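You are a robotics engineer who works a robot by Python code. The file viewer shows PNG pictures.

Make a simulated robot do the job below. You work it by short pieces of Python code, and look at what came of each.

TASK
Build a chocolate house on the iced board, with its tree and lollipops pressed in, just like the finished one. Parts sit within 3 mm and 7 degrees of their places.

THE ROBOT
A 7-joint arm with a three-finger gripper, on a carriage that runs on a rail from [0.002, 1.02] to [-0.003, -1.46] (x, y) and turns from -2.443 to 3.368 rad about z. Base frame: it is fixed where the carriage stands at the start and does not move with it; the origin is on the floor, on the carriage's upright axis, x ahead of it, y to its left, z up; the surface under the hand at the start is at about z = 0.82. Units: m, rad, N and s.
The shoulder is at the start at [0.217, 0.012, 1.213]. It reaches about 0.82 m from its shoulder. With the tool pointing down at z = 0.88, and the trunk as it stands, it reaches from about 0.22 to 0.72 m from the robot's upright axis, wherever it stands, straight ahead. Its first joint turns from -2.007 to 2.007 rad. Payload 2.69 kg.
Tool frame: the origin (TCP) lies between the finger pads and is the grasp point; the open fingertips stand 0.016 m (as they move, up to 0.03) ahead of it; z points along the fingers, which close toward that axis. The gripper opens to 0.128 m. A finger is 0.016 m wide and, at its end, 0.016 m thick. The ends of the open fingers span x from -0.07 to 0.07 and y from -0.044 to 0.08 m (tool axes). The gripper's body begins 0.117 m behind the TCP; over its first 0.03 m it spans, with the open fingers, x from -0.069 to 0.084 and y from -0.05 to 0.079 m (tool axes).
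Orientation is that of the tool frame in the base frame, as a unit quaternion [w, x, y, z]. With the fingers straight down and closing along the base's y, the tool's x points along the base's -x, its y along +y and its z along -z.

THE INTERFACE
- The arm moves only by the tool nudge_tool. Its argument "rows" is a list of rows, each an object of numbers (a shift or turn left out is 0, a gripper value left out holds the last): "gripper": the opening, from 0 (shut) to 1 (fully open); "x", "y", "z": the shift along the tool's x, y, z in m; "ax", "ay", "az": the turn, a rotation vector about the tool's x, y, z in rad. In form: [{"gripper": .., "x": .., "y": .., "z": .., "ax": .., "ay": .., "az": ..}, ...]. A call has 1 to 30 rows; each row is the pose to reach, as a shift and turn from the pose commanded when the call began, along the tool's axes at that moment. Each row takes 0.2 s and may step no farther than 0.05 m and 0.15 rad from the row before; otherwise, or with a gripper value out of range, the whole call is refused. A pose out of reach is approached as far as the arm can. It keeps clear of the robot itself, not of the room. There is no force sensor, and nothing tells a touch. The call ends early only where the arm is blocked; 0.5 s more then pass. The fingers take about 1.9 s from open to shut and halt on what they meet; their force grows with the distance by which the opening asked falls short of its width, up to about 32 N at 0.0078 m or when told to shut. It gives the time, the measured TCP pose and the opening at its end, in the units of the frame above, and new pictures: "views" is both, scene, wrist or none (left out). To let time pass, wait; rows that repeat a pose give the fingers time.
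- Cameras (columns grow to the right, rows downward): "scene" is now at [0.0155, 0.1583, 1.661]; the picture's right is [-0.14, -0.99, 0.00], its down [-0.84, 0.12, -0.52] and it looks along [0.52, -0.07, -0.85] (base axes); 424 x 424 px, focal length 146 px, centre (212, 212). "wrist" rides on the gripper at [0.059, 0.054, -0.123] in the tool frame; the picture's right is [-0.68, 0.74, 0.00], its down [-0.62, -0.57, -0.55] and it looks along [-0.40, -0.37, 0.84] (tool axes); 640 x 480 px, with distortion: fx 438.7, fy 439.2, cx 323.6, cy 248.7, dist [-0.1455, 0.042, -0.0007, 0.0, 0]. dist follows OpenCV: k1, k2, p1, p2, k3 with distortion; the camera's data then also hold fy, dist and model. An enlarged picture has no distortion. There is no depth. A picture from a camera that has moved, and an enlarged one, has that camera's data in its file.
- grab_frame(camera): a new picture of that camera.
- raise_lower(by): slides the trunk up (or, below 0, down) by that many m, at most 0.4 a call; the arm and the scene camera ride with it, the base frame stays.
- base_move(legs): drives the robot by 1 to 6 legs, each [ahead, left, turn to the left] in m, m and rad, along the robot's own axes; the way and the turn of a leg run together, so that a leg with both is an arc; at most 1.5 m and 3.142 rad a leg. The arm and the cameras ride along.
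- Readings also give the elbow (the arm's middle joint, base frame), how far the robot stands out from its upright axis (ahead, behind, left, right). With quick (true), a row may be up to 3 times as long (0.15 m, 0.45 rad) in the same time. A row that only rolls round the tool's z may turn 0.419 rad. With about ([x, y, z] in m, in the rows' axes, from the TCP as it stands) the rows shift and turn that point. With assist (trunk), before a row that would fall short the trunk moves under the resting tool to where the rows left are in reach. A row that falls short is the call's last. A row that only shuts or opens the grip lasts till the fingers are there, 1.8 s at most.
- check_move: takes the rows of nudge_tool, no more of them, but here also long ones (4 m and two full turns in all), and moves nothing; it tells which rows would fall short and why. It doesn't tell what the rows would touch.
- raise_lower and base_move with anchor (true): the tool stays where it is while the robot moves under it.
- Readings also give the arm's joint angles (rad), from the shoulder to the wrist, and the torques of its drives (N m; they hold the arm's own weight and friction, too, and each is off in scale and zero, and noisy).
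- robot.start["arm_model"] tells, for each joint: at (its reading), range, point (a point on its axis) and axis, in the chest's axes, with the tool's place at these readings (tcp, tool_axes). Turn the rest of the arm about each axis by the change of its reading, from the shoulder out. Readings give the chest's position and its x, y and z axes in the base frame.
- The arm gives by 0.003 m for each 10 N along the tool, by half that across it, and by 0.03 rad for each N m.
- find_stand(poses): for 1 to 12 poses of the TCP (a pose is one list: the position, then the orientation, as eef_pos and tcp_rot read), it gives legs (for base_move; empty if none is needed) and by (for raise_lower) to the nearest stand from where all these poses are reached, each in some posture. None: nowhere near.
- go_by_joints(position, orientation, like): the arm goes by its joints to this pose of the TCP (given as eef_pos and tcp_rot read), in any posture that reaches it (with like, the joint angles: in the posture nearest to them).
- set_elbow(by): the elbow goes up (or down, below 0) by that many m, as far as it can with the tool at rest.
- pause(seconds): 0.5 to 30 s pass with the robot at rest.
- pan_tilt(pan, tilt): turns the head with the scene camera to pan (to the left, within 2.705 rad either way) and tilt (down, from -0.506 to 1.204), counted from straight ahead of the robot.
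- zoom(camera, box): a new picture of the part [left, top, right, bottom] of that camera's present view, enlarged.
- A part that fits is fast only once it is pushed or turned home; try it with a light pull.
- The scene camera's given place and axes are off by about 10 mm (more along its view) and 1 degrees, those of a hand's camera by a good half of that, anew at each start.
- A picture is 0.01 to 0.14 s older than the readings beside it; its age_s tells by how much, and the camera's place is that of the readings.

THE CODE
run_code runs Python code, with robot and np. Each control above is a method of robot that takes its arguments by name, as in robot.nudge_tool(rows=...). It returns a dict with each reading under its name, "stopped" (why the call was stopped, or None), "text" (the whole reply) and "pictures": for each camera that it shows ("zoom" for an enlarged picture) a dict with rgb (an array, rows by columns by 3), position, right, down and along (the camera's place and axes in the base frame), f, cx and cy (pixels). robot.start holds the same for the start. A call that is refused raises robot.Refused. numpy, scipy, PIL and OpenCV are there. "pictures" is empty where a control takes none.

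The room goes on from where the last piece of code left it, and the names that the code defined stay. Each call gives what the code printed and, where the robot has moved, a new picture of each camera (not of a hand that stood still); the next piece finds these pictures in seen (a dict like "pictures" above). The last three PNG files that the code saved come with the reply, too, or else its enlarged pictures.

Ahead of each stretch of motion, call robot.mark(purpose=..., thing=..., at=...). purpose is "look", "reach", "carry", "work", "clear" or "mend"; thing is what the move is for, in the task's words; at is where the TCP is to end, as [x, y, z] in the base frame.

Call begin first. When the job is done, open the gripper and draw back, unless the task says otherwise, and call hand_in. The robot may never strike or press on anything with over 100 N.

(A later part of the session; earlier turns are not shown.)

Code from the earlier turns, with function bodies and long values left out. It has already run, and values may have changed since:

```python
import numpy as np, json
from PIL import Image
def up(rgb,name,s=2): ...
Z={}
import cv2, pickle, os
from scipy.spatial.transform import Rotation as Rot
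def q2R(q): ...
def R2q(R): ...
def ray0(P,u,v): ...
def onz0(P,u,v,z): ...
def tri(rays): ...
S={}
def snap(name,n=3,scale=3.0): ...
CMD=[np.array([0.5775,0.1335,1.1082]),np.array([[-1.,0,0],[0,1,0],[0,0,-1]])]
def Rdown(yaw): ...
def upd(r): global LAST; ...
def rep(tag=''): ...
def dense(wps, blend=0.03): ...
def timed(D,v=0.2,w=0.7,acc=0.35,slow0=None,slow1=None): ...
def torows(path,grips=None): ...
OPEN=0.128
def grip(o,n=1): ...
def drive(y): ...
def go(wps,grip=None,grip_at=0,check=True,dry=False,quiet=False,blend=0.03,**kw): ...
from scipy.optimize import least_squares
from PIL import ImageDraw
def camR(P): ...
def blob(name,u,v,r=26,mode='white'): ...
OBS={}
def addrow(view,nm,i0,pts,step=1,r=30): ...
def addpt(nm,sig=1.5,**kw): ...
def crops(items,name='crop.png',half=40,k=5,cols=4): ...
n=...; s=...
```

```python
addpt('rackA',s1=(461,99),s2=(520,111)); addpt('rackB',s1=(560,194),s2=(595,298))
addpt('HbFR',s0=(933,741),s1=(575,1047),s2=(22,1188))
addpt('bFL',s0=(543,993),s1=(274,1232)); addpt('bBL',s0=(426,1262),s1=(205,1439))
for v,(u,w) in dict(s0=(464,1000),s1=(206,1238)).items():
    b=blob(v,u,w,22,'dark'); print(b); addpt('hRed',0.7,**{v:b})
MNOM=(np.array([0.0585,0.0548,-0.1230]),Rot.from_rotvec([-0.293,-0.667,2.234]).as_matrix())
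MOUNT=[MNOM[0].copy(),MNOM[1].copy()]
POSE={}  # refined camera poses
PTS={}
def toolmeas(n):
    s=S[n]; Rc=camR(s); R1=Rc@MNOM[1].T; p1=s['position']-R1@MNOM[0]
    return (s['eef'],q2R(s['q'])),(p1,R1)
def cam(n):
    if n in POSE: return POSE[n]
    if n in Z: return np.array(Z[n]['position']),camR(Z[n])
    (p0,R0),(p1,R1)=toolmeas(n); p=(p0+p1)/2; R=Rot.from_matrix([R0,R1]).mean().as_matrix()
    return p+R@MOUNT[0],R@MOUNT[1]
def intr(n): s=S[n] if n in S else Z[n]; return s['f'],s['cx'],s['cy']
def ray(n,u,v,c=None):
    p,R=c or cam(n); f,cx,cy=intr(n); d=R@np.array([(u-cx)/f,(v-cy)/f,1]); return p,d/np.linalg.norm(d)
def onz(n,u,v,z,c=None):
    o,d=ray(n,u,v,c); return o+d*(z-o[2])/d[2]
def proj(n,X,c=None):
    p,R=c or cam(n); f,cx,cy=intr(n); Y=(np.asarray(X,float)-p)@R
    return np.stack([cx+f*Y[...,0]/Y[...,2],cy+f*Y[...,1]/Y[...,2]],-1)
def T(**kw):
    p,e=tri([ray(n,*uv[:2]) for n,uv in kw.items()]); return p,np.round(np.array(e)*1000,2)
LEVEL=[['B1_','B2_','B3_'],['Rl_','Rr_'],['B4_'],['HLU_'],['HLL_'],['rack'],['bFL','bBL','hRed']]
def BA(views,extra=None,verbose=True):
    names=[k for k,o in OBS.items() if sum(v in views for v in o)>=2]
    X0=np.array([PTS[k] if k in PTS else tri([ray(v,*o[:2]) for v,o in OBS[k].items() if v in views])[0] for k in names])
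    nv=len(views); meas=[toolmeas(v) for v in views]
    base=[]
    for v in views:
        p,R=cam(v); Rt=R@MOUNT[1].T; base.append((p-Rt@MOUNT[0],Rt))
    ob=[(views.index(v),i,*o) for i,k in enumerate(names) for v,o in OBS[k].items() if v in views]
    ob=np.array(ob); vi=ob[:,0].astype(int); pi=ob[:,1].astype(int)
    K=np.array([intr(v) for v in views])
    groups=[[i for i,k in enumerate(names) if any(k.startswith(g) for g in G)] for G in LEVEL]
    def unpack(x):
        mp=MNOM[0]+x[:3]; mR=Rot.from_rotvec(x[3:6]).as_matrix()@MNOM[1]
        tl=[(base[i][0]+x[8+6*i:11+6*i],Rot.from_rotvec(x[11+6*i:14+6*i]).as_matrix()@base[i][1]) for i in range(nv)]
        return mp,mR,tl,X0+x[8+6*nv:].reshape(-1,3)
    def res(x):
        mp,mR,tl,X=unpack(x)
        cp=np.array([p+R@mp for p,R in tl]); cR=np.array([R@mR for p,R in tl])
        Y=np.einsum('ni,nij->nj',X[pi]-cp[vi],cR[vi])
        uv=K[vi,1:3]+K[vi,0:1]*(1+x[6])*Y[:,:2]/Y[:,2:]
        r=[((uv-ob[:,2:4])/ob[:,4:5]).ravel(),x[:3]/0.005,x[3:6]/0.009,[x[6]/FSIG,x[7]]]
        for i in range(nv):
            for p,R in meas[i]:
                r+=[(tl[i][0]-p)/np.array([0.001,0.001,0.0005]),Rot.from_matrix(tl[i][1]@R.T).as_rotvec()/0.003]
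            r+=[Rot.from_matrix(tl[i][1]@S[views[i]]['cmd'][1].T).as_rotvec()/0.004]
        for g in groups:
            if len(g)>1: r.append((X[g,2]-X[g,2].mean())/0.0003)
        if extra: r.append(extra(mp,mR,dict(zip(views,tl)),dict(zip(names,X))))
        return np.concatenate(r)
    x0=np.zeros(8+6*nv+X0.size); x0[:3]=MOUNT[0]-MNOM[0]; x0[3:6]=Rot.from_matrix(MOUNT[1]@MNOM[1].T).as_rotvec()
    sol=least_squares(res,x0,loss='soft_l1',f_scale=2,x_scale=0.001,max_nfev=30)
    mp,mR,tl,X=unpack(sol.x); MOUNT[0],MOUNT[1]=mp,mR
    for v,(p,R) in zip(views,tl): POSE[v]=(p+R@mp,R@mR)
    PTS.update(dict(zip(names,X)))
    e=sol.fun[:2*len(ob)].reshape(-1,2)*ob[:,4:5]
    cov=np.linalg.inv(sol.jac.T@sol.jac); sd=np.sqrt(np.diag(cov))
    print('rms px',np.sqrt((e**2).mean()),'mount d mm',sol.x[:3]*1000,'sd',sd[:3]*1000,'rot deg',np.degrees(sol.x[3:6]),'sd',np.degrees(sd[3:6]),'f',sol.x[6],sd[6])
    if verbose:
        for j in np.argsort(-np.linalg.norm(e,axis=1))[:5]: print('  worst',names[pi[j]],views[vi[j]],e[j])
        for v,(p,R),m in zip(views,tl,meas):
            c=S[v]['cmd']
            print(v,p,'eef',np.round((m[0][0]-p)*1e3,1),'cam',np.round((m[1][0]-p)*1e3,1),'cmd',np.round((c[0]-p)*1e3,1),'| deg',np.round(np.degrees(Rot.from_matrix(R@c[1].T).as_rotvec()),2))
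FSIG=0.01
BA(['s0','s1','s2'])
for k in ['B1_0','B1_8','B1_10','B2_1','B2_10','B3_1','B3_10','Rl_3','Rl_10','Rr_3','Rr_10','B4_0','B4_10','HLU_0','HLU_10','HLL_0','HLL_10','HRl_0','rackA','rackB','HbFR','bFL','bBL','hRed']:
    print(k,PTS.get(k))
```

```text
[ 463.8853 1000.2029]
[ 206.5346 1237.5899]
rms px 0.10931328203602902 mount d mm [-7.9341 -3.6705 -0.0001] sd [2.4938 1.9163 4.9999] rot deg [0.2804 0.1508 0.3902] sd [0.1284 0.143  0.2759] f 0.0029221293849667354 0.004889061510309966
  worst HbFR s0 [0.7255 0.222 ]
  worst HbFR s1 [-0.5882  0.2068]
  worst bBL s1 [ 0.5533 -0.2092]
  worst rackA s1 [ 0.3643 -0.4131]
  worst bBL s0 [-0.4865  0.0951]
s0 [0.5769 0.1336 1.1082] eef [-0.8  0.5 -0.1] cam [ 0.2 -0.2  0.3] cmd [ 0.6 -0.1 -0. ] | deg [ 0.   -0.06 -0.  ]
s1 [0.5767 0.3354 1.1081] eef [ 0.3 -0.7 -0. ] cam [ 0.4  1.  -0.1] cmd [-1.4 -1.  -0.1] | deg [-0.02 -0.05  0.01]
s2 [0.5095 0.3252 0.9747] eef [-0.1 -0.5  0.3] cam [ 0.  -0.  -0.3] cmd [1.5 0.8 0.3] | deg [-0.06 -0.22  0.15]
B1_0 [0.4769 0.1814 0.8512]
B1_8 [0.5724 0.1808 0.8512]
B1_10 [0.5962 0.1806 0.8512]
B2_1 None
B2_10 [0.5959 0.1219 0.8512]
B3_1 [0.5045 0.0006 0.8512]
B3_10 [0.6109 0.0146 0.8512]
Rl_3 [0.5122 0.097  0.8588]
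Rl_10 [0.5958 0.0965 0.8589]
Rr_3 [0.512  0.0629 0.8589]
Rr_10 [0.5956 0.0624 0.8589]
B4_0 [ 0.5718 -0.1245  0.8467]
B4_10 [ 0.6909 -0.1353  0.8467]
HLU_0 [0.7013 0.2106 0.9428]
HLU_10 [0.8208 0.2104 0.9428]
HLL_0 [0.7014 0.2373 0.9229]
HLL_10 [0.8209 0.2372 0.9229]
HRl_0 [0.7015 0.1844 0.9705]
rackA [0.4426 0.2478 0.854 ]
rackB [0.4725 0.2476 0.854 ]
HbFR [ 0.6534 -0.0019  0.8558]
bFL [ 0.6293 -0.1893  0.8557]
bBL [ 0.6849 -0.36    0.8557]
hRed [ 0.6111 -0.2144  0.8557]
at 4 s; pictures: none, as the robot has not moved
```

```python
def tealmask(rgb):
    c=rgb.astype(float); r,g,b=c[...,0],c[...,1],c[...,2]
    return ((g-r)>18)&((g-b)>-14)&((g-b)<30)&(r<110)
def edgepts(view,poly):
    rgb=S[view]['rgb']; m=tealmask(cv2.GaussianBlur(rgb,(0,0),1)).astype(np.uint8)
    m=cv2.morphologyEx(m,cv2.MORPH_CLOSE,np.ones((9,9),np.uint8)); m=cv2.morphologyEx(m,cv2.MORPH_OPEN,np.ones((9,9),np.uint8))
    cs,_=cv2.findContours(m,cv2.RETR_LIST,cv2.CHAIN_APPROX_NONE)
    out=[]; img=cv2.GaussianBlur(rgb.astype(np.float32),(0,0),1.0)
    for c in cs:
        c=c[:,0].astype(float)
        if len(c)<200: continue
        for i in range(0,len(c),7):
            if cv2.pointPolygonTest(np.array(poly,np.float32),tuple(c[i]),False)<0: continue
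            t=c[(i+6)%len(c)]-c[i-6]; n=np.array([t[1],-t[0]])/np.linalg.norm(t)
            ss=np.arange(-6,6.01,0.25); q=c[i]+ss[:,None]*n
            pr=cv2.remap(img,q[:,0].astype(np.float32)[None],q[:,1].astype(np.float32)[None],cv2.INTER_LINEAR)[0]
            gmag=np.linalg.norm(pr[4:]-pr[:-4],axis=1); k=gmag.argmax(); out.append(q[k+2])
    return np.array(out)
FE={('s0',0):edgepts('s0',[(1500,130),(1730,130),(1730,200),(1640,400),(1500,400)]),
    ('s0',1):edgepts('s0',[(170,530),(330,440),(460,500),(440,620),(290,730)]),
    ('s0',2):edgepts('s0',[(1080,1100),(1260,1100),(1260,1330),(1080,1330)]),
    ('s2',0):edgepts('s2',[(1130,430),(1300,430),(1290,480),(1180,620),(1130,620)]),
    ('s2',1):edgepts('s2',[(700,620),(780,520),(900,530),(890,660),(845,730)]),
    ('s2',2):edgepts('s2',[(1000,780),(1180,780),(1180,990),(1000,990)])}
FANG=np.radians([90,-30,210])
def sdf_f(Q,a,b,rho,zt,tap=0,tapb=0):
    # Q in finger frame: x radial (0 at the inner face), y lateral, z along tool
    d=(zt-Q[...,2]); aa=a+tap*d; bb=b+tapb*d
    q=np.stack([np.abs(Q[...,0]-bb)-bb+rho,np.abs(Q[...,1])-aa+rho,Q[...,2]-zt+rho],-1)
    return np.linalg.norm(np.maximum(q,0),axis=-1)+np.minimum(q.max(-1),0)-rho
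def fres(mp,mR,view,k,pts,rin,a,b,rho,zt,tap,tapb):
    f,cx,cy=intr(view); d=np.c_[(pts[:,0]-cx)/f,(pts[:,1]-cy)/f,np.ones(len(pts))]@mR.T; d/=np.linalg.norm(d,axis=1)[:,None]
    Rf=Rot.from_euler('z',FANG[k]).as_matrix(); o=Rf.T@mp-np.array([rin,0,0]); d=d@Rf
    lo=np.full(len(d),0.08); hi=np.full(len(d),0.26)
    for _ in range(40):
        m1=lo+(hi-lo)*0.382; m2=lo+(hi-lo)*0.618
        s1=sdf_f(o+d*m1[:,None],a,b,rho,zt,tap,tapb); s2=sdf_f(o+d*m2[:,None],a,b,rho,zt,tap,tapb)
        w=s1<s2; hi=np.where(w,m2,hi); lo=np.where(w,lo,m1)
    return sdf_f(o+d*lo[:,None],a,b,rho,zt,tap,tapb)
def ffit(x):
    mp=MNOM[0]+x[:3]; mR=Rot.from_rotvec(x[3:6]).as_matrix()@MNOM[1]
    a,b,rho,z2,tap,tapb,dr=x[6:13]; r=[]
    for (v,k),pts in FE.items():
        r.append(fres(mp,mR,v,k,pts,S[v]['opening']/2+dr,a,b,rho,0.016 if v=='s0' else z2,tap,tapb)/0.0003)
    r.append((x[3:6]-np.radians([0.28,0.15,0.39]))/np.radians([0.13,0.14,0.28])); r.append([dr/0.0005])
    return np.concatenate(r)
x0=np.array([-0.005,-0.003,0,0.005,0.003,0.006,0.008,0.008,0.006,0.028,0,0,0])
sol=least_squares(ffit,x0,x_scale=0.001,loss='soft_l1',diff_step=None)
sd=np.sqrt(np.diag(np.linalg.inv(sol.jac.T@sol.jac)))
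print(np.round(sol.x*1000,2)); print(np.round(sd*1000,2)); print('rms mm',np.sqrt((sol.fun**2).mean())*0.3,{k:len(v) for k,v in FE.items()})
FX=sol.x.copy()
```

```text
[-10.1   -2.81   5.81  -5.23   7.35   6.72   8.04   7.71   7.8   30.73  -9.15   9.06   0.28]
[0.26 0.41 0.34 2.87 1.69 0.85 0.09 0.09 0.21 0.19 3.76 4.69 0.09]
rms mm 1.0954593362158231 {('s0', 0): 58, ('s0', 1): 67, ('s0', 2): 68, ('s2', 0): 56, ('s2', 1): 48, ('s2', 2): 61}
at 4 s; pictures: none, as the robot has not moved
```

```python
def showfe(x,name='fe.png'):
    mp=MNOM[0]+x[:3]; mR=Rot.from_rotvec(x[3:6]).as_matrix()@MNOM[1]; a,b,rho,z2,tap,tapb,dr=x[6:13]
    out=Image.new('RGB',(1680,1120))
    for i,((v,k),pts) in enumerate(FE.items()):
        r=fres(mp,mR,v,k,pts,S[v]['opening']/2+dr,a,b,rho,0.016 if v=='s0' else z2,tap,tapb)*1000
        c=pts.mean(0).astype(int); t=Image.fromarray(S[v]['rgb']).crop((c[0]-140,c[1]-140+30,c[0]+140,c[1]+140+30)).resize((560,560),Image.BICUBIC); d=ImageDraw.Draw(t)
        for p,e in zip(pts,r):
            q=(p-c+[140,110]+0.5)*2; d.ellipse([q[0]-2,q[1]-2,q[0]+2,q[1]+2],fill=(255,0,0) if e>0.3 else (0,0,255) if e<-0.3 else (255,255,0))
        out.paste(t,((i%3)*560,(i//3)*560))
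    out.save(name)
showfe(FX)
```

```text
at 4 s; pictures: fe.png
```

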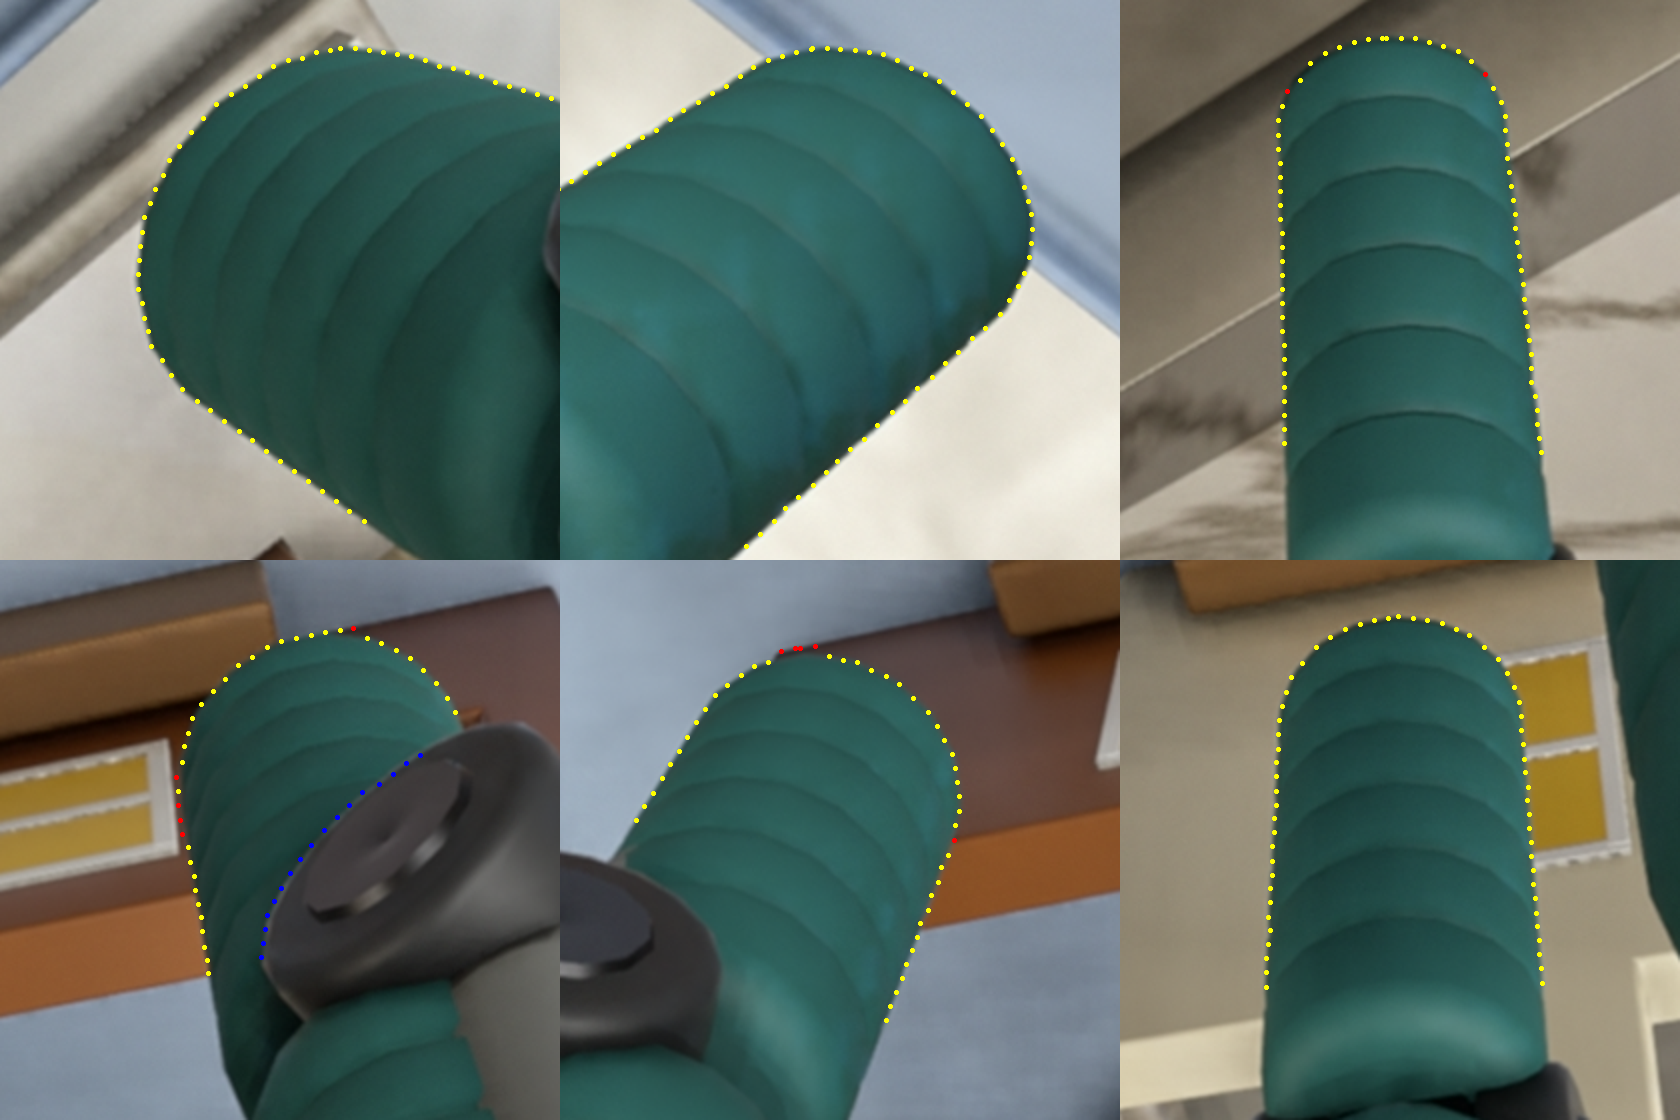

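```python
x=FX; mp=MNOM[0]+x[:3]; mR=Rot.from_rotvec(x[3:6]).as_matrix()@MNOM[1]; a,b,rho,z2,tap,tapb,dr=x[6:13]
for (v,k),pts in list(FE.items()):
    r=fres(mp,mR,v,k,pts,S[v]['opening']/2+dr,a,b,rho,0.016 if v=='s0' else z2,tap,tapb)
    FE[(v,k)]=pts[np.abs(r)<0.0004]
def capres(mp,mR,view,k,pts,Rc,zc,rad,inc=0,tap=0):
    f,cx,cy=intr(view); d=np.c_[(pts[:,0]-cx)/f,(pts[:,1]-cy)/f,np.ones(len(pts))]@mR.T; d/=np.linalg.norm(d,axis=1)[:,None]
    er=np.array([np.cos(FANG[k]),np.sin(FANG[k]),0]); c=er*Rc+np.array([0,0,zc]); ax=np.array([0,0,-1.])*np.cos(inc)+er*np.sin(inc)
    w=c-mp; bb=d@ax; t=np.maximum(0,(bb*(d@w)-ax@w)/(1-bb**2))
    q=w+t[:,None]*ax
    return np.linalg.norm(np.cross(q,d),axis=1)-rad-tap*t
def ffit2(x,prior=1):
    mp=MNOM[0]+x[:3]; mR=Rot.from_rotvec(x[3:6]).as_matrix()@MNOM[1]
    rad,z2,inc0,inc2,dr0,dr2,tap=x[6:13]; r=[]
    for (v,k),pts in FE.items():
        o=v=='s0'
        r.append(capres(mp,mR,v,k,pts,S[v]['opening']/2+0.008+(dr0 if o else dr2),(0.016 if o else z2)-rad,rad,inc0 if o else inc2,tap)/0.0003)
    r.append(prior*(x[3:6]-np.radians([0.28,0.15,0.39]))/np.radians([0.13,0.14,0.28])); r.append([dr0/0.0003,dr2/0.0003])
    return np.concatenate(r)
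for prior in(1,0.01):
    sol=least_squares(ffit2,np.r_[FX[:6],0.008,0.03,0,0,0,0,0],x_scale=0.001,args=(prior,))
    sd=np.sqrt(np.diag(np.linalg.inv(sol.jac.T@sol.jac)))
    print(np.round(sol.x*1000,2)); print(np.round(sd*1000,2)); print('rms mm',np.sqrt((sol.fun**2).mean())*0.3)
    mp=MNOM[0]+sol.x[:3]; mR=Rot.from_rotvec(sol.x[3:6]).as_matrix()@MNOM[1]
    print('tip centre in cam',mR.T@(np.array([0,0,0.022])-mp))
    if prior==1: FX2=sol.x.copy()
```

```text
[-10.28  -1.94   6.46   1.36   7.36   8.08   7.98  30.58  17.88  16.7   -0.04  -0.03  -6.29]
[0.27 0.33 0.55 1.77 1.28 0.62 0.05 0.17 5.91 5.94 0.28 0.12 2.98]
rms mm 0.10827760885407188
tip centre in cam [-0.0049 -0.0156  0.1551]
[-10.35  -2.56   6.05  -3.25   8.4    7.38   7.97  30.65  13.8   15.16  -0.04  -0.02  -5.66]
[0.3  0.46 0.57 2.87 1.55 0.83 0.05 0.17 5.99 5.9  0.28 0.12 2.97]
rms mm 0.09516077125413606
tip centre in cam [-0.0049 -0.0156  0.1552]
at 4 s; pictures: none, as the robot has not moved
```

```python
sol=least_squares(ffit2,FX2,x_scale=0.001,args=(0.01,))
C=np.linalg.inv(sol.jac.T@sol.jac)[:6,:6]; FW=np.linalg.cholesky(np.linalg.inv(C)).T; FM=sol.x[:6].copy()
def fextra(mp,mR,tl,X):
    return FW@(np.r_[mp-MNOM[0],Rot.from_matrix(mR@MNOM[1].T).as_rotvec()]-FM)
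FSIG=0.002
BA(['s0','s1','s2'],fextra)
for k in ['B1_0','B1_10','Rl_10','Rr_10','B4_0','B4_10','HLU_0','HLL_0','HRl_0','rackA','rackB','HbFR','bFL','bBL','hRed']:
    print(k,PTS.get(k))
crops([('s1',723,362),('s1',745,384),('s1',779,305),('s1',797,324),('s1',1078,30),('s1',1009,104),('s1',989,82),('s1',1047,62),
       ('s2',1390,533),('s2',1563,374),('s2',1668,473),('s2',1670,517),('s2',1731,505),('s2',1810,489),('s2',1676,408),('s2',1729,398)],half=40,k=5)
```

```text
rms px 0.11783892806033132 mount d mm [-10.2733  -1.9186   6.4482] sd [0.2817 0.314  0.539 ] rot deg [0.0842 0.4231 0.4621] sd [0.0956 0.085  0.0384] f -0.00031432100209663813 0.0018058412666172256
  worst HbFR s1 [-0.7089  0.19  ]
  worst bBL s1 [ 0.6218 -0.2961]
  worst HbFR s0 [0.6091 0.2231]
  worst rackA s1 [ 0.491  -0.4084]
  worst bBL s0 [-0.5448  0.1541]
s0 [0.5766 0.1332 1.1081] eef [-0.5  0.9 -0. ] cam [0.5 0.2 0.4] cmd [0.9 0.3 0.1] | deg [-0.03 -0.06  0.02]
s1 [0.5766 0.3356 1.1081] eef [ 0.4 -0.9 -0. ] cam [ 0.5  0.8 -0.1] cmd [-1.3 -1.2 -0.1] | deg [-0.11 -0.07  0.01]
s2 [0.5099 0.3255 0.9748] eef [-0.5 -0.8  0.2] cam [-0.3 -0.3 -0.4] cmd [1.1 0.5 0.2] | deg [-0.03 -0.32  0.16]
B1_0 [0.4766 0.1841 0.8444]
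B1_10 [0.5961 0.1835 0.8444]
Rl_10 [0.5956 0.0992 0.8519]
Rr_10 [0.5954 0.0651 0.8519]
B4_0 [ 0.5712 -0.1218  0.8398]
B4_10 [ 0.6901 -0.1323  0.8398]
HLU_0 [0.7021 0.2131 0.9355]
HLL_0 [0.7022 0.2399 0.9155]
HRl_0 [0.7023 0.1868 0.9632]
rackA [0.4424 0.2508 0.8475]
rackB [0.4724 0.2506 0.8475]
HbFR [0.6531 0.0007 0.8487]
bFL [ 0.6285 -0.1861  0.849 ]
bBL [ 0.6836 -0.356   0.849 ]
hRed [ 0.6103 -0.2112  0.849 ]
at 4 s; pictures: crop.png
```

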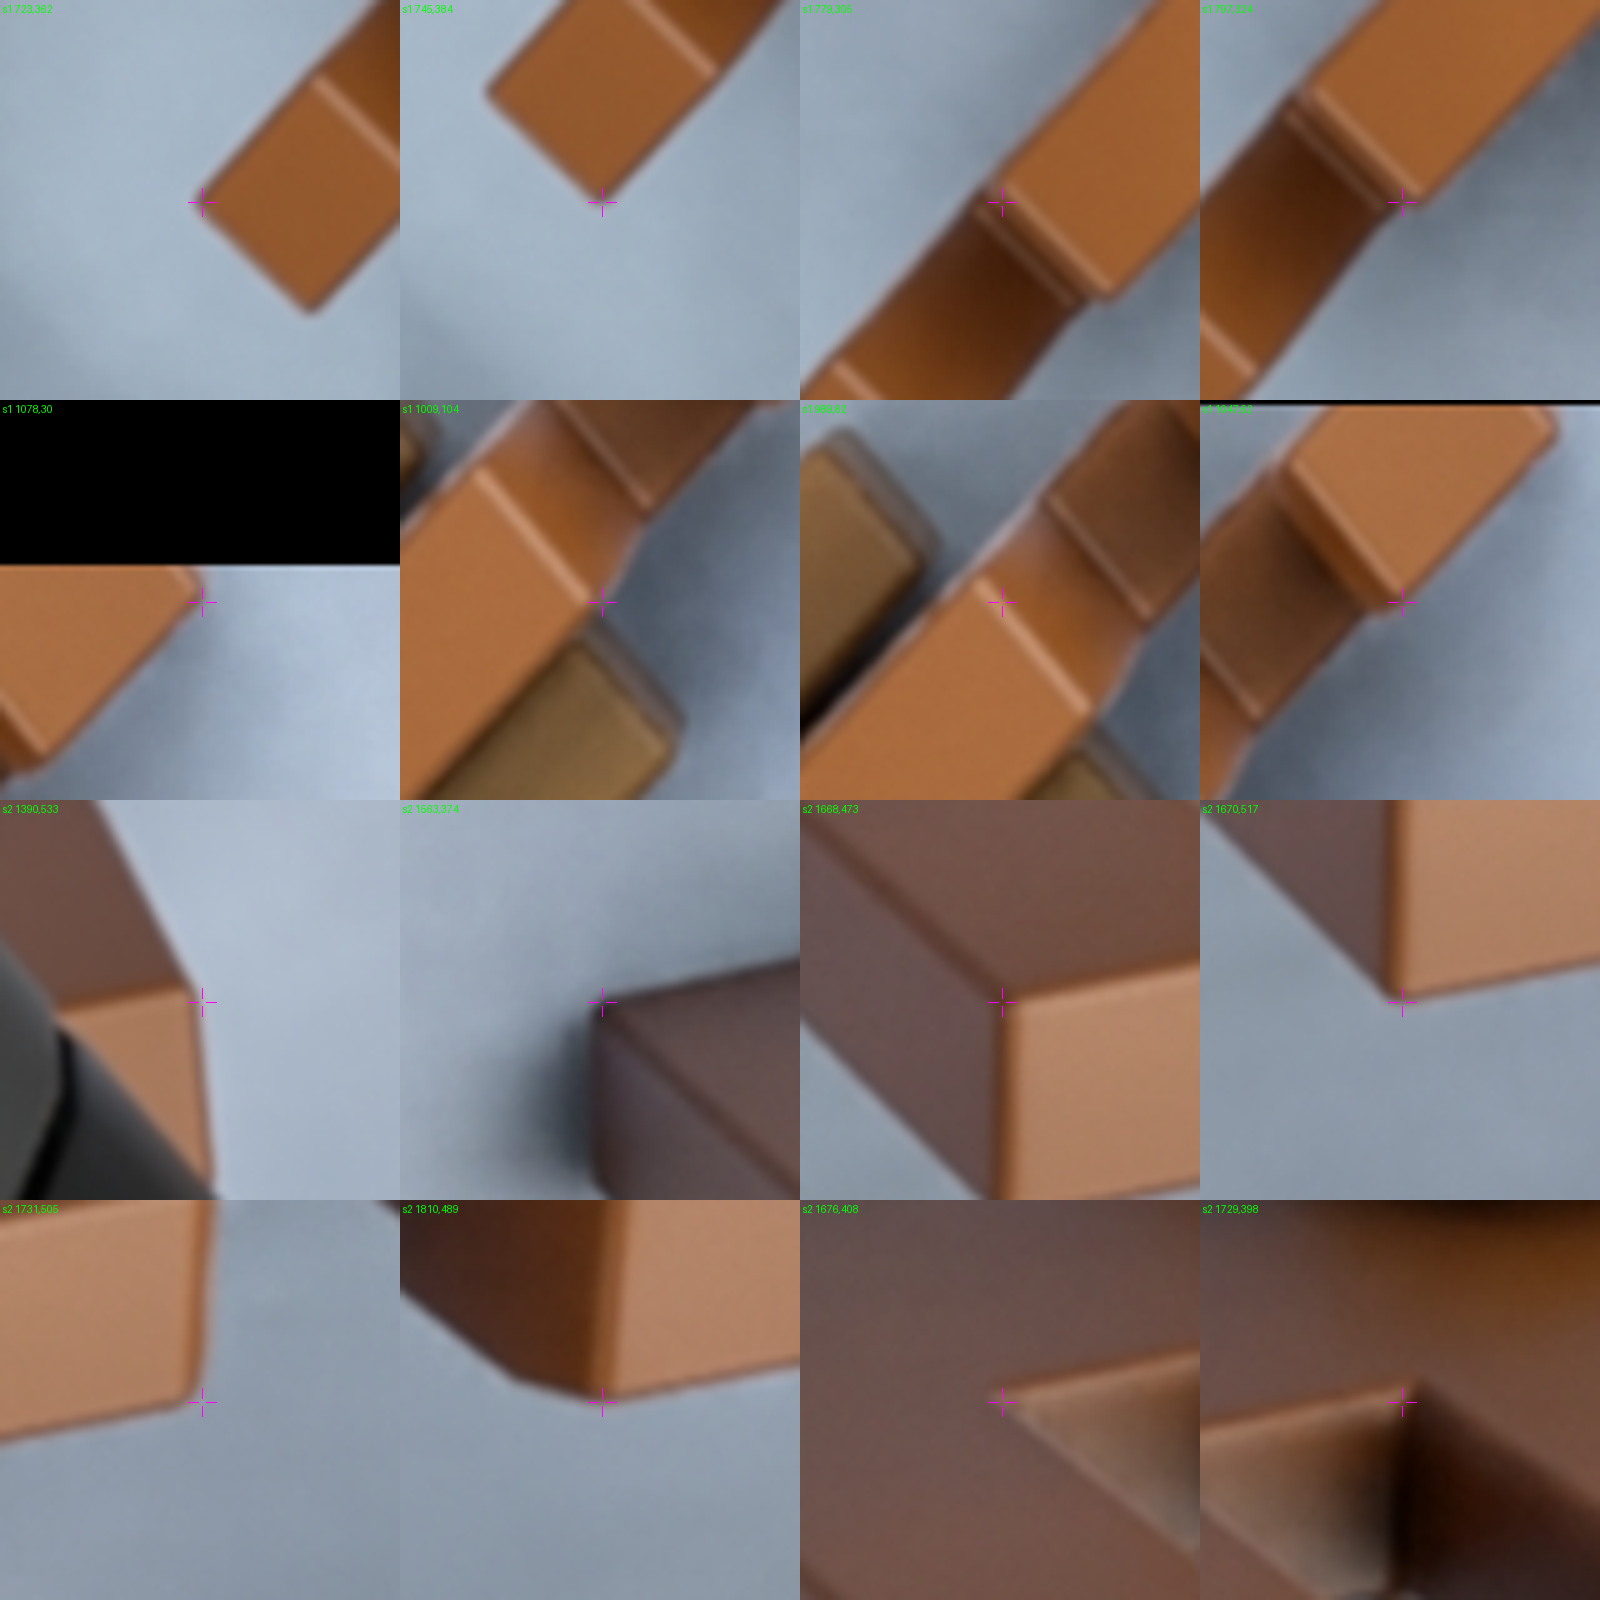

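```python
print('W1 top far-left',T(s1=(1078,29),s2=(1392,567)))
zt=T(s1=(1078,29),s2=(1392,567))[0][2]
for uv in [(721,362),(745,385),(778,303),(799,325),(984,77),(1007,103),(1047,63),(1078,29)]: print('W1 top',uv,onz('s1',*uv,zt))
print('W1 near-left top',onz('s2',1388,530,zt), onz('s2',875,629,zt),onz('s2',862,676,zt),onz('s2',1150,579,zt),onz('s2',1160,620,zt))
def onplane(n,u,v,p0,nrm,c=None):
    o,d=ray(n,u,v,c); nrm=np.array(nrm,float); return o+d*((np.array(p0)-o)@nrm)/(d@nrm)
pn=onz('s2',1388,530,zt)
for uv in [(1333,422),(785,540)]: print('W1 bottom',onplane('s2',*uv,pn,[1,0,0]))
p2=onz('s2',1668,473,zt); print('W2',p2,onz('s2',1669,517,zt),onz('s2',1730,504,zt),onz('s2',1810,489,zt),onz('s2',2138,380,zt),onz('s2',2138,424,zt))
for uv in [(1562,374),(1676,407),(1732,395),(2138,253)]: print('W2 face',onplane('s2',*uv,p2,[1,0,0]))
print('GB nub1',T(s1=(897,604),s2=(788,1021)))
print('GB nub2',T(s1=(960,570),s2=(906,1072)))
print('GB nub3R',T(s1=(1123,450),s2=(1211,1110)))
print('GF nub1',T(s1=(1383,162),s2=(1617,884)))
print('GF nub2',T(s1=(1509,77),s2=(1823,928)))
print('GF bottom',T(s1=(1320,104),s2=(1514,675)))
zb=0.849
G={}
for k,uv in dict(f1=(66,958),f2=(69,943),f3=(448,1078),f4=(443,1091),b1=(42,1100),b2=(44,1087),b3=(398,1202),b4=(394,1213),r1=(133,942),r2=(157,950),r3=(115,1142),r4=(93,1135),l1=(381,1031),l2=(403,1039),l3=(339,1214),l4=(318,1207)).items():
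    G[k]=onz('s0',*uv,zb); print(k,G[k])
crops([('s0',u,v) for u,v in[(66,958),(448,1078),(42,1100),(398,1202),(133,942),(115,1142),(381,1031),(339,1214)]],half=40,k=5)
```

```text
W1 top far-left (array([0.5368, 0.3771, 0.8851]), array([0.28, 0.28]))
W1 top (721, 362) [0.5284 0.2616 0.8851]
W1 top (745, 385) [0.5362 0.2615 0.8851]
W1 top (778, 303) [0.529  0.2831 0.8851]
W1 top (799, 325) [0.536  0.2829 0.8851]
W1 top (984, 77) [0.5293 0.355  0.8851]
W1 top (1007, 103) [0.5365 0.3551 0.8851]
W1 top (1047, 63) [0.537  0.3673 0.8851]
W1 top (1078, 29) [0.5369 0.3769 0.8851]
W1 near-left top [0.5301 0.3774 0.8851] [0.5286 0.2898 0.8851] [0.5368 0.2848 0.8851] [0.53   0.3376 0.8851] [0.5377 0.3378 0.8851]
W1 bottom [0.5301 0.3774 0.8267]
W1 bottom [0.5301 0.2607 0.825 ]
W2 [0.5303 0.4219 0.8851] [0.5379 0.4222 0.8851] [0.5378 0.4317 0.8851] [0.5381 0.4441 0.8851] [0.5311 0.4918 0.8851] [0.5384 0.4932 0.8851]
W2 face [0.5303 0.4223 0.8274]
W2 face [0.5303 0.4331 0.8576]
W2 face [0.5303 0.4426 0.8576]
W2 face [0.5303 0.5255 0.8305]
GB nub1 (array([0.601 , 0.2504, 0.897 ]), array([0.02, 0.02]))
GB nub2 (array([0.601 , 0.2771, 0.917 ]), array([0.03, 0.03]))
GB nub3R (array([0.6007, 0.3316, 0.938 ]), array([0.15, 0.15]))
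GF nub1 (array([0.6021, 0.4098, 0.8971]), array([0.06, 0.06]))
GF nub2 (array([0.6022, 0.4366, 0.9173]), array([0.05, 0.05]))
GF bottom (array([0.5949, 0.4101, 0.8282]), array([0.22, 0.22]))
f1 [ 0.4988 -0.3018  0.849 ]
f2 [ 0.4964 -0.2939  0.849 ]
f3 [ 0.6286 -0.2509  0.849 ]
f4 [ 0.6312 -0.2586  0.849 ]
b1 [ 0.5248 -0.3814  0.849 ]
b2 [ 0.5222 -0.3737  0.849 ]
b3 [ 0.6542 -0.3299  0.849 ]
b4 [ 0.6568 -0.3373  0.849 ]
r1 [ 0.5122 -0.2761  0.849 ]
r2 [ 0.52   -0.2733  0.849 ]
r3 [ 0.5557 -0.3833  0.849 ]
r4 [ 0.5477 -0.3859  0.849 ]
l1 [ 0.5974 -0.2482  0.849 ]
l2 [ 0.6054 -0.2456  0.849 ]
l3 [ 0.6412 -0.3553  0.849 ]
l4 [ 0.6328 -0.3579  0.849 ]
at 4 s; pictures: crop.png
```

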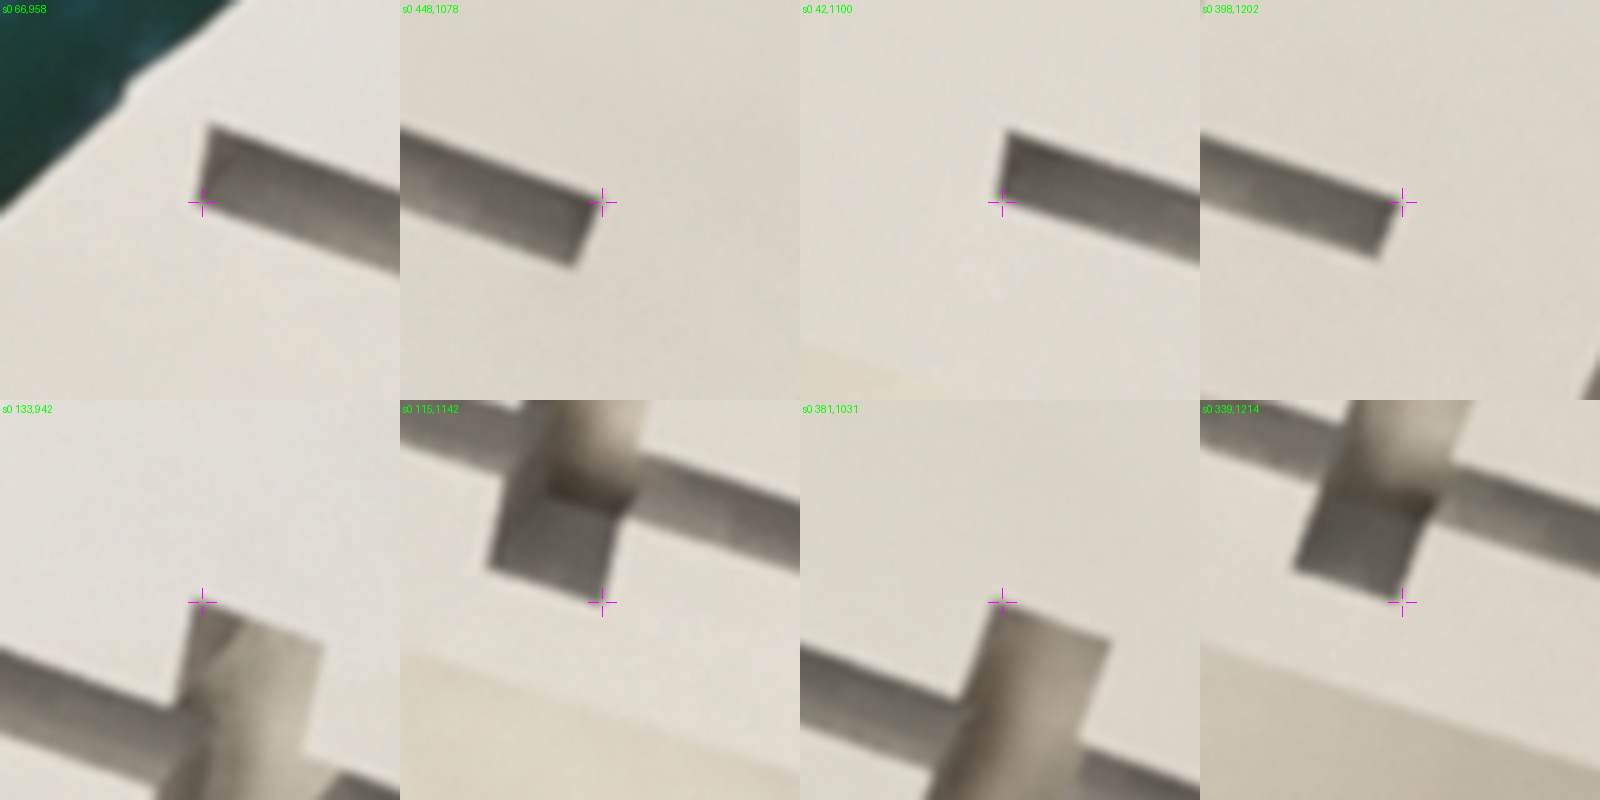

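```python
def tproj(view,X):
    f,cx,cy=intr(view); Y=(np.asarray(X,float)-MOUNT[0])@MOUNT[1]; return np.stack([cx+f*Y[...,0]/Y[...,2],cy+f*Y[...,1]/Y[...,2]],-1)
def knuck(view,obs):
    def r(x):
        o=[]
        for k,sg,uv in obs:
            er=np.array([np.cos(FANG[k]),np.sin(FANG[k]),0]); et=np.array([-er[1],er[0],0])
            o.append(tproj(view,er*x[0]+et*sg*x[2]+[0,0,x[1]])-uv)
        return np.concatenate(o)
    s=least_squares(r,[0.04,-0.02,0.01]); return s.x,s.fun
print(knuck('s2',[(0,-1,(1252,549)),(1,1,(672,670)),(2,-1,(1180,1085))]))
print(knuck('s2',[(0,-1,(1345,825)),(1,1,(478,985)),(2,-1,(1217,1465))]))
print(knuck('s0',[(0,-1,(1845,170)),(2,-1,(1260,1440))]))
print('yellow ball',onz('s1',1629,646,0.831),'tip',onz('s1',1634,530,0.823),'chimney top',T(s1=(1432,514),s2=(1392,1118)))
print('red ball',T(s1=(612,97),s2=(745,255)),'tip',T(s1=(653,205),s2=(712,358)))
r=robot.zoom(camera='scene',box=[180,165,235,220]); Z['t']=r['pictures']['zoom']; up(Z['t']['rgb'],'t.png')
```

```text
(array([ 0.0347, -0.0126,  0.0085]), array([ 1.3791, -1.1477,  2.1368,  1.0324,  0.9502,  0.6121]))
(array([ 0.0355, -0.0552,  0.0086]), array([-2.2532, -0.2307, -1.5963, -0.8565, -2.8588,  0.8967]))
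(array([ 0.0793, -0.027 ,  0.0085]), array([-1.0145, -0.9277, -2.1492,  1.4844]))
yellow ball [0.7897 0.3884 0.831 ] tip [0.7599 0.4106 0.823 ] chimney top (array([0.6956, 0.3679, 0.8589]), array([0.62, 0.62]))
red ball (array([0.4701, 0.2823, 0.859 ]), array([0.08, 0.08])) tip (array([0.4893, 0.2621, 0.8336]), array([0.29, 0.29]))
at 4 s; pictures: t.png
```

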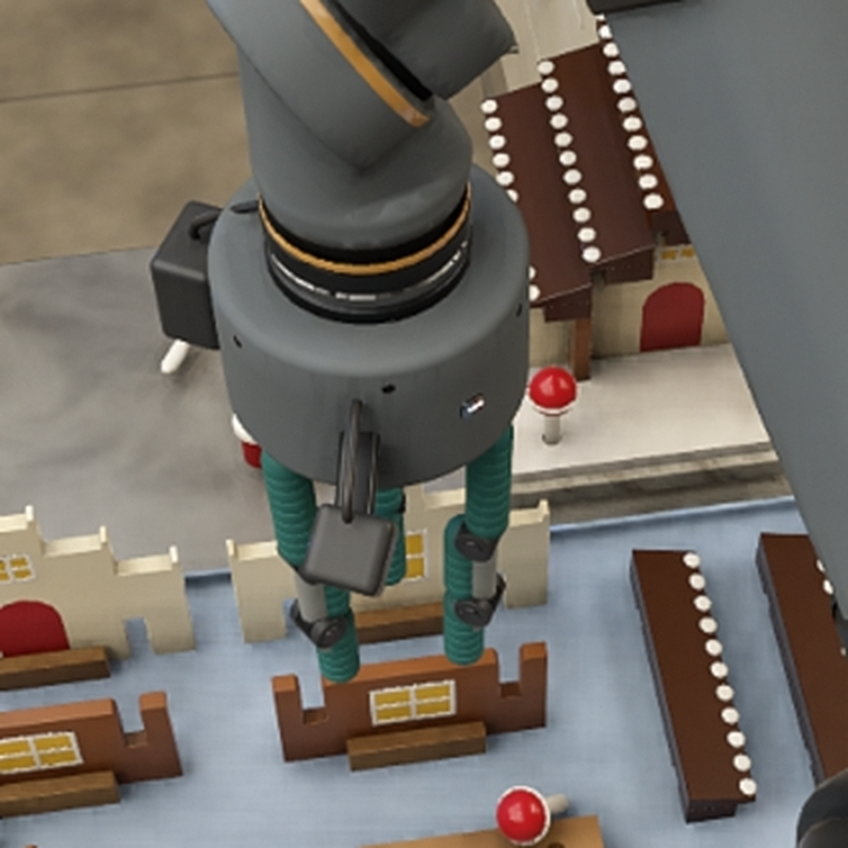

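```python
def toolpose(n):
    p,R=cam(n); Rt=R@MOUNT[1].T; return p-Rt@MOUNT[0],Rt
CMD[0]=toolpose('s2')[0].copy()
g=np.array([0.5289,0.3194,0.887])
go([(g+[0,0,0.045],Rdown(29.5)),(g,Rdown(29.5))],v=0.12,slow1=(0.03,0.06))
s=snap('s3'); Image.fromarray(s['rgb']).save('s3.png')
```

```text
go t 5.5 eef [0.5281 0.3196 0.887 ] eef-cmd mm [-0.8  0.2  0. ] rot deg [-0.11 -0.03  0.16] open 0.0397 stopped None
   q [0.016, -0.382, 0.894, 2.012, -0.077, 0.272, -0.209] tau [-0.1, 0.37, -12.15, -2.38, 0.09, -0.08, 0.01] base [-0.0003, 0.2018, 0.001] chest [-0.0014, 0.2014, 1.2331]
at 6 s; pictures: scene, wrist
```

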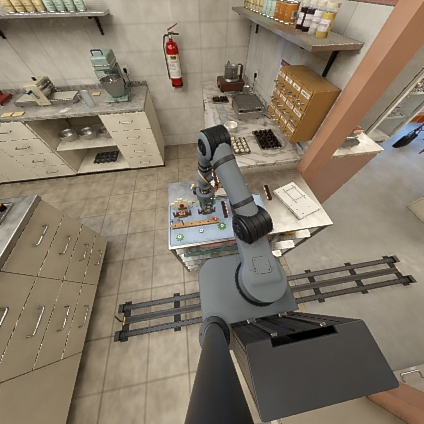

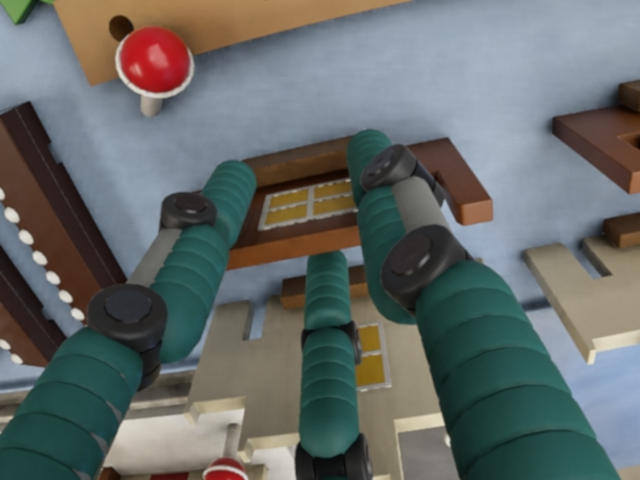

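View /workdir/runs/start0/s3.png

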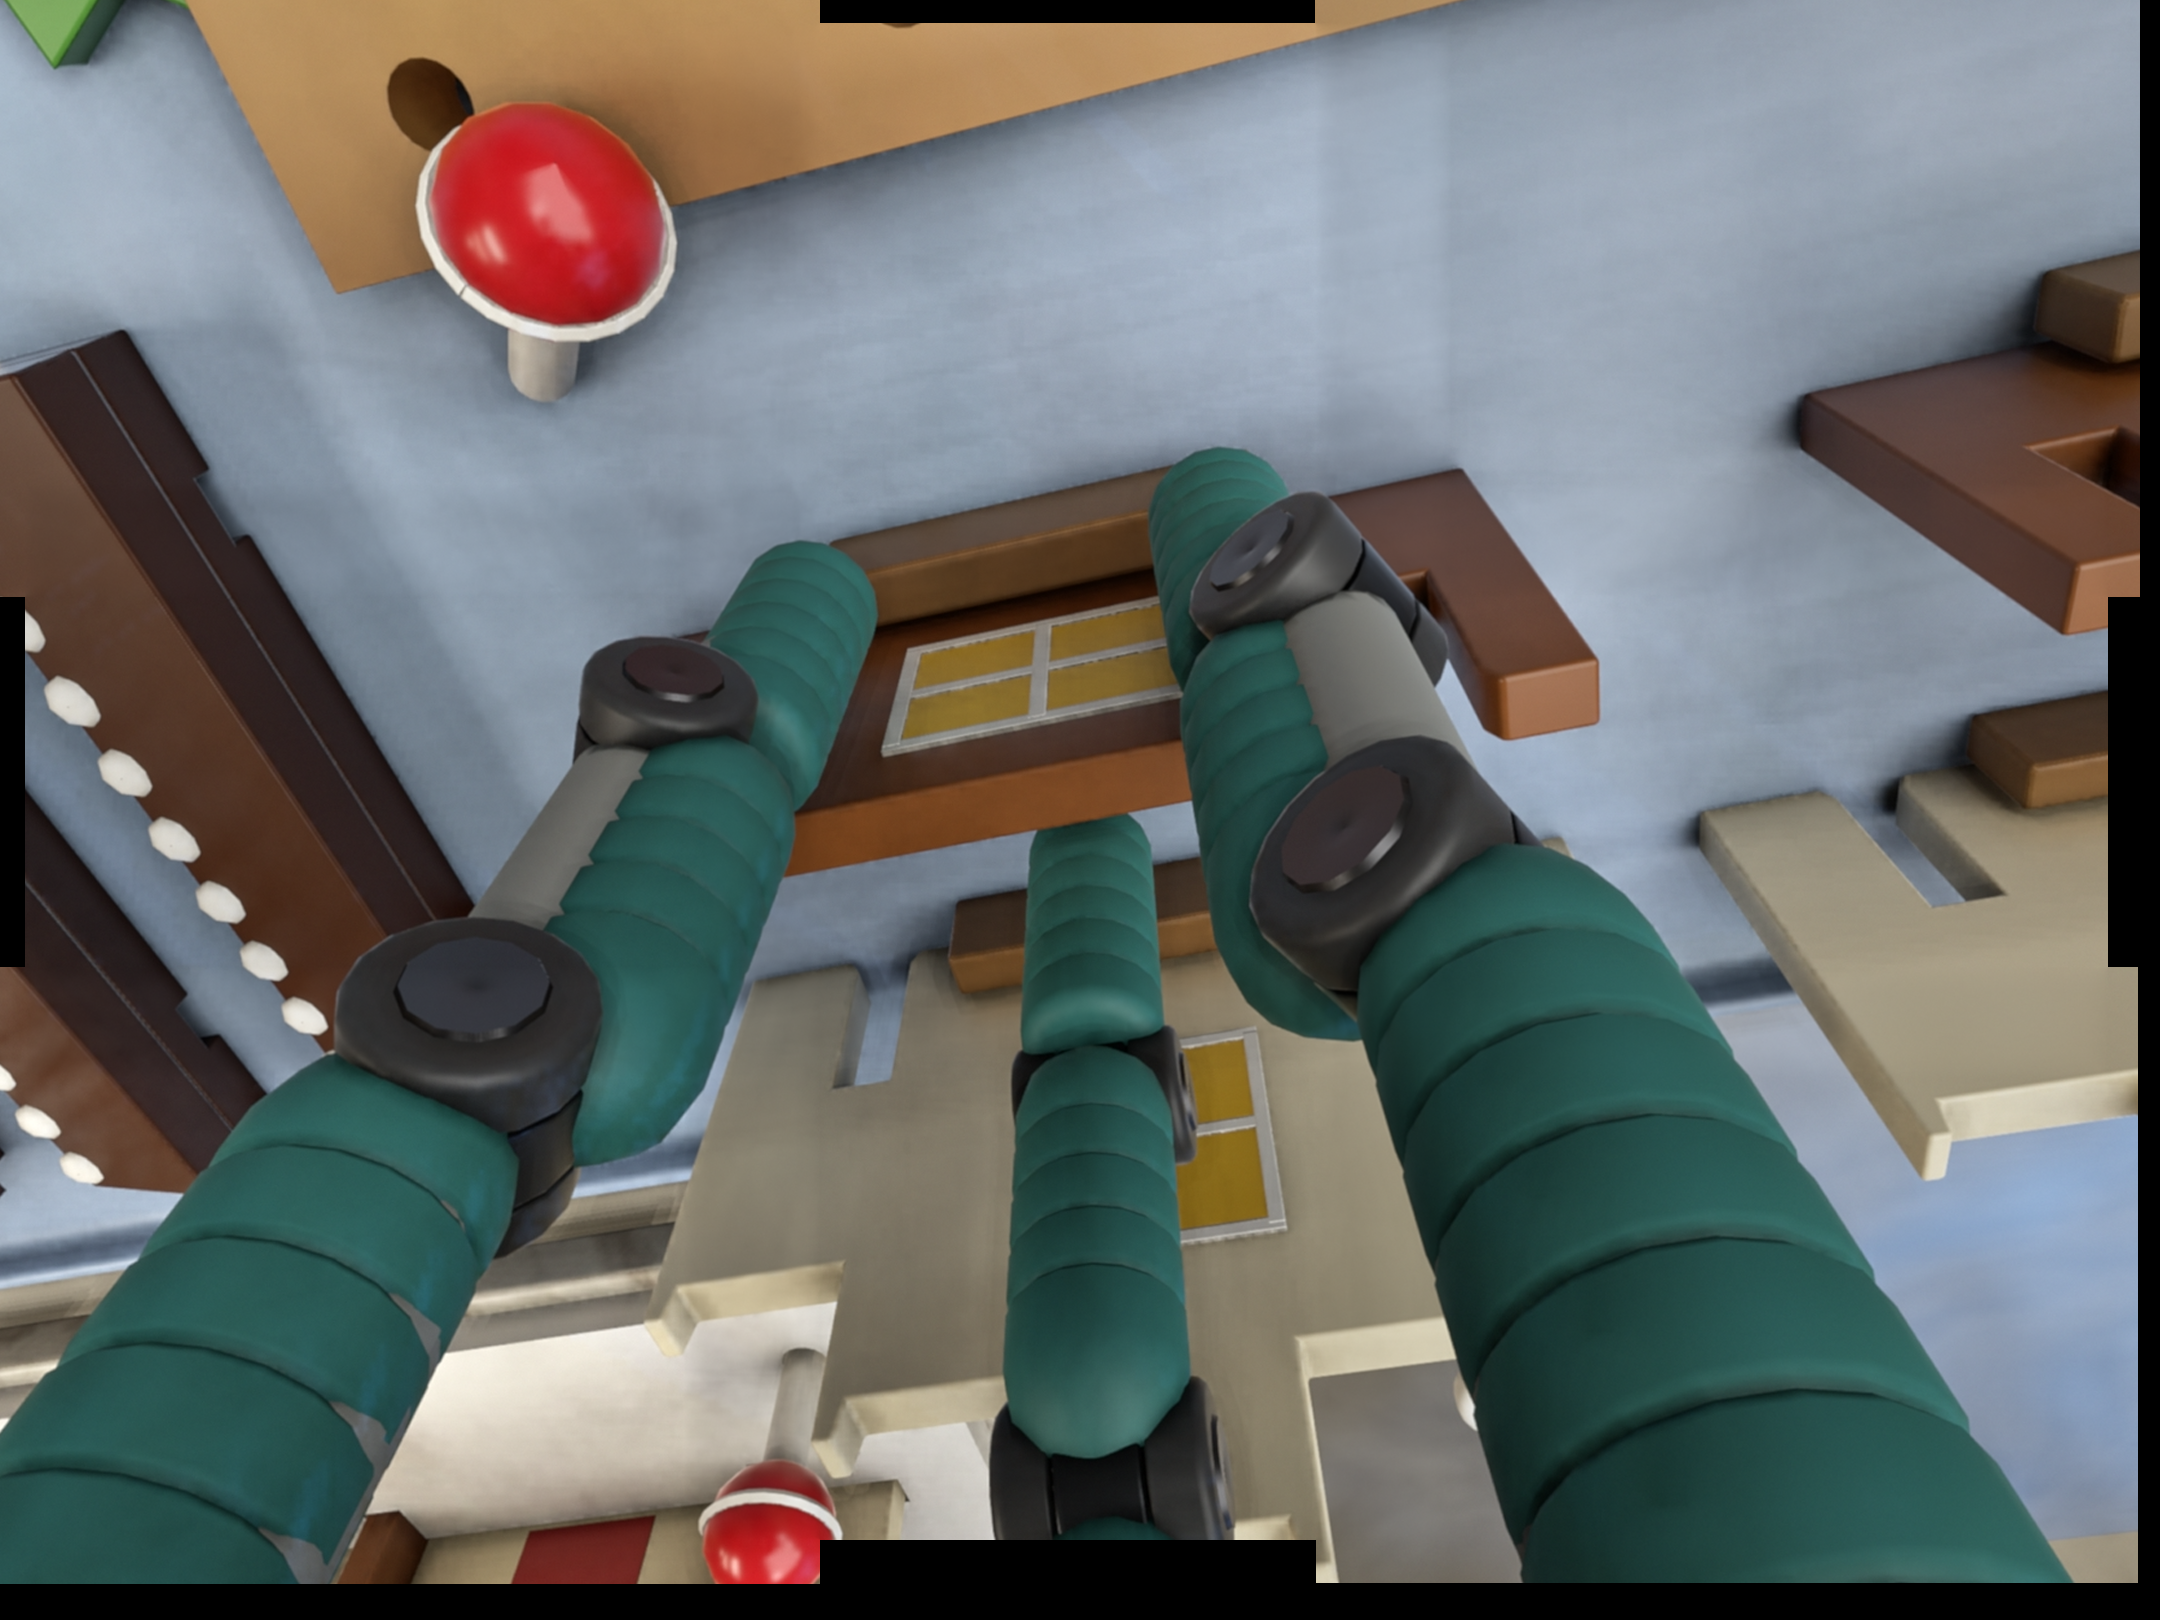

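```python
addrow('s3','B1',3,[(72,701),(125,773),(174,839),(220,902),(264,961),(304,1016)],r=44)
addrow('s3','B2',9,[(38,1122),(81,1167)],r=36)
addpt('rackB',s3=(337,294))
addpt('GFn1',s1=(1383,162),s2=(1617,884),s3=(1925,1181))
addpt('GBn1',s1=(897,604),s2=(788,1021),s3=(664,1357))
addpt('GBn2',s1=(960,570),s2=(906,1072),s3=(833,1479))
addpt('W1tfl',s1=(1078,29),s2=(1392,567),s3=(1600,722))
addpt('W1tnl',s2=(1388,530),s3=(1600,660))
addpt('W1bnl',s2=(1333,422),s3=(1463,467))
addpt('W2bnr',s2=(1562,374),s3=(1803,396))
addpt('W2tnr',s2=(1667,473),s3=(2074,566))
addpt('W2tfr',s2=(1668,517),s3=(2065,635))
addpt('GFb',s1=(1320,104),s2=(1514,675),s3=(1701,813))
BA(['s0','s1','s2','s3'],fextra)
for k in ['W1tfl','W1tnl','W1bnl','W2bnr','W2tnr','W2tfr','GFb','GFn1','GBn1','GBn2','rackB','B1_5']: print(k,PTS[k])
zt=PTS['W1tfl'][2]
for uv in [(797,812),(788,875),(1180,741),(1190,801)]: print(onz('s3',*uv,zt))
crops([('s3',*OBS[k]['s3'][:2],k) for k in ['W1tfl','W1tnl','W1bnl','W2bnr','W2tnr','W2tfr','GFb','GFn1']])
```

```text
rms px 0.2425823969332061 mount d mm [-10.2184  -1.8596   6.4852] sd [0.2814 0.3025 0.5358] rot deg [0.1072 0.4    0.4634] sd [0.0884 0.0867 0.0382] f -0.00010662668102490659 0.0017073671956499684
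  worst W1tfl s2 [-0.5919  2.6131]
  worst GFb s1 [-0.3255  1.4673]
  worst W1tfl s1 [ 0.1991 -1.4673]
  worst GBn1 s3 [1.3339 0.1934]
  worst GBn1 s2 [-1.1657 -0.2552]
s0 [0.5768 0.1328 1.1081] eef [-0.7  1.3 -0. ] cam [0.3 0.6 0.4] cmd [0.7 0.7 0.1] | deg [-0.04 -0.07  0.02]
s1 [0.5768 0.3359 1.1081] eef [ 0.2 -1.2 -0. ] cam [ 0.3  0.5 -0.1] cmd [-1.5 -1.5 -0.1] | deg [-0.09 -0.09  0.02]
s2 [0.5099 0.3256 0.9745] eef [-0.5 -0.9  0.5] cam [-0.3 -0.4 -0.1] cmd [1.1 0.4 0.5] | deg [ 0.01 -0.28  0.16]
s3 [0.5288 0.3194 0.8871] eef [-0.7  0.2 -0.1] cam [ 1.7  0.  -0.4] cmd [ 0.1  0.  -0.1] | deg [-0.13 -0.08  0.08]
W1tfl [0.537  0.3774 0.885 ]
W1tnl [0.5299 0.3776 0.885 ]
W1bnl [0.5298 0.3777 0.8267]
W2bnr [0.5315 0.4234 0.8239]
W2tnr [0.5305 0.4222 0.8842]
W2tfr [0.538  0.4224 0.8844]
GFb [0.5956 0.4104 0.8265]
GFn1 [0.6027 0.4103 0.8958]
GBn1 [0.6014 0.25   0.896 ]
GBn2 [0.6014 0.2772 0.9162]
rackB [0.4725 0.2503 0.8459]
B1_5 [0.5368 0.1833 0.8429]
[0.5288 0.2932 0.885 ]
[0.5365 0.2893 0.885 ]
[0.5295 0.3351 0.885 ]
[0.5371 0.3347 0.885 ]
at 6 s; pictures: crop.png
```

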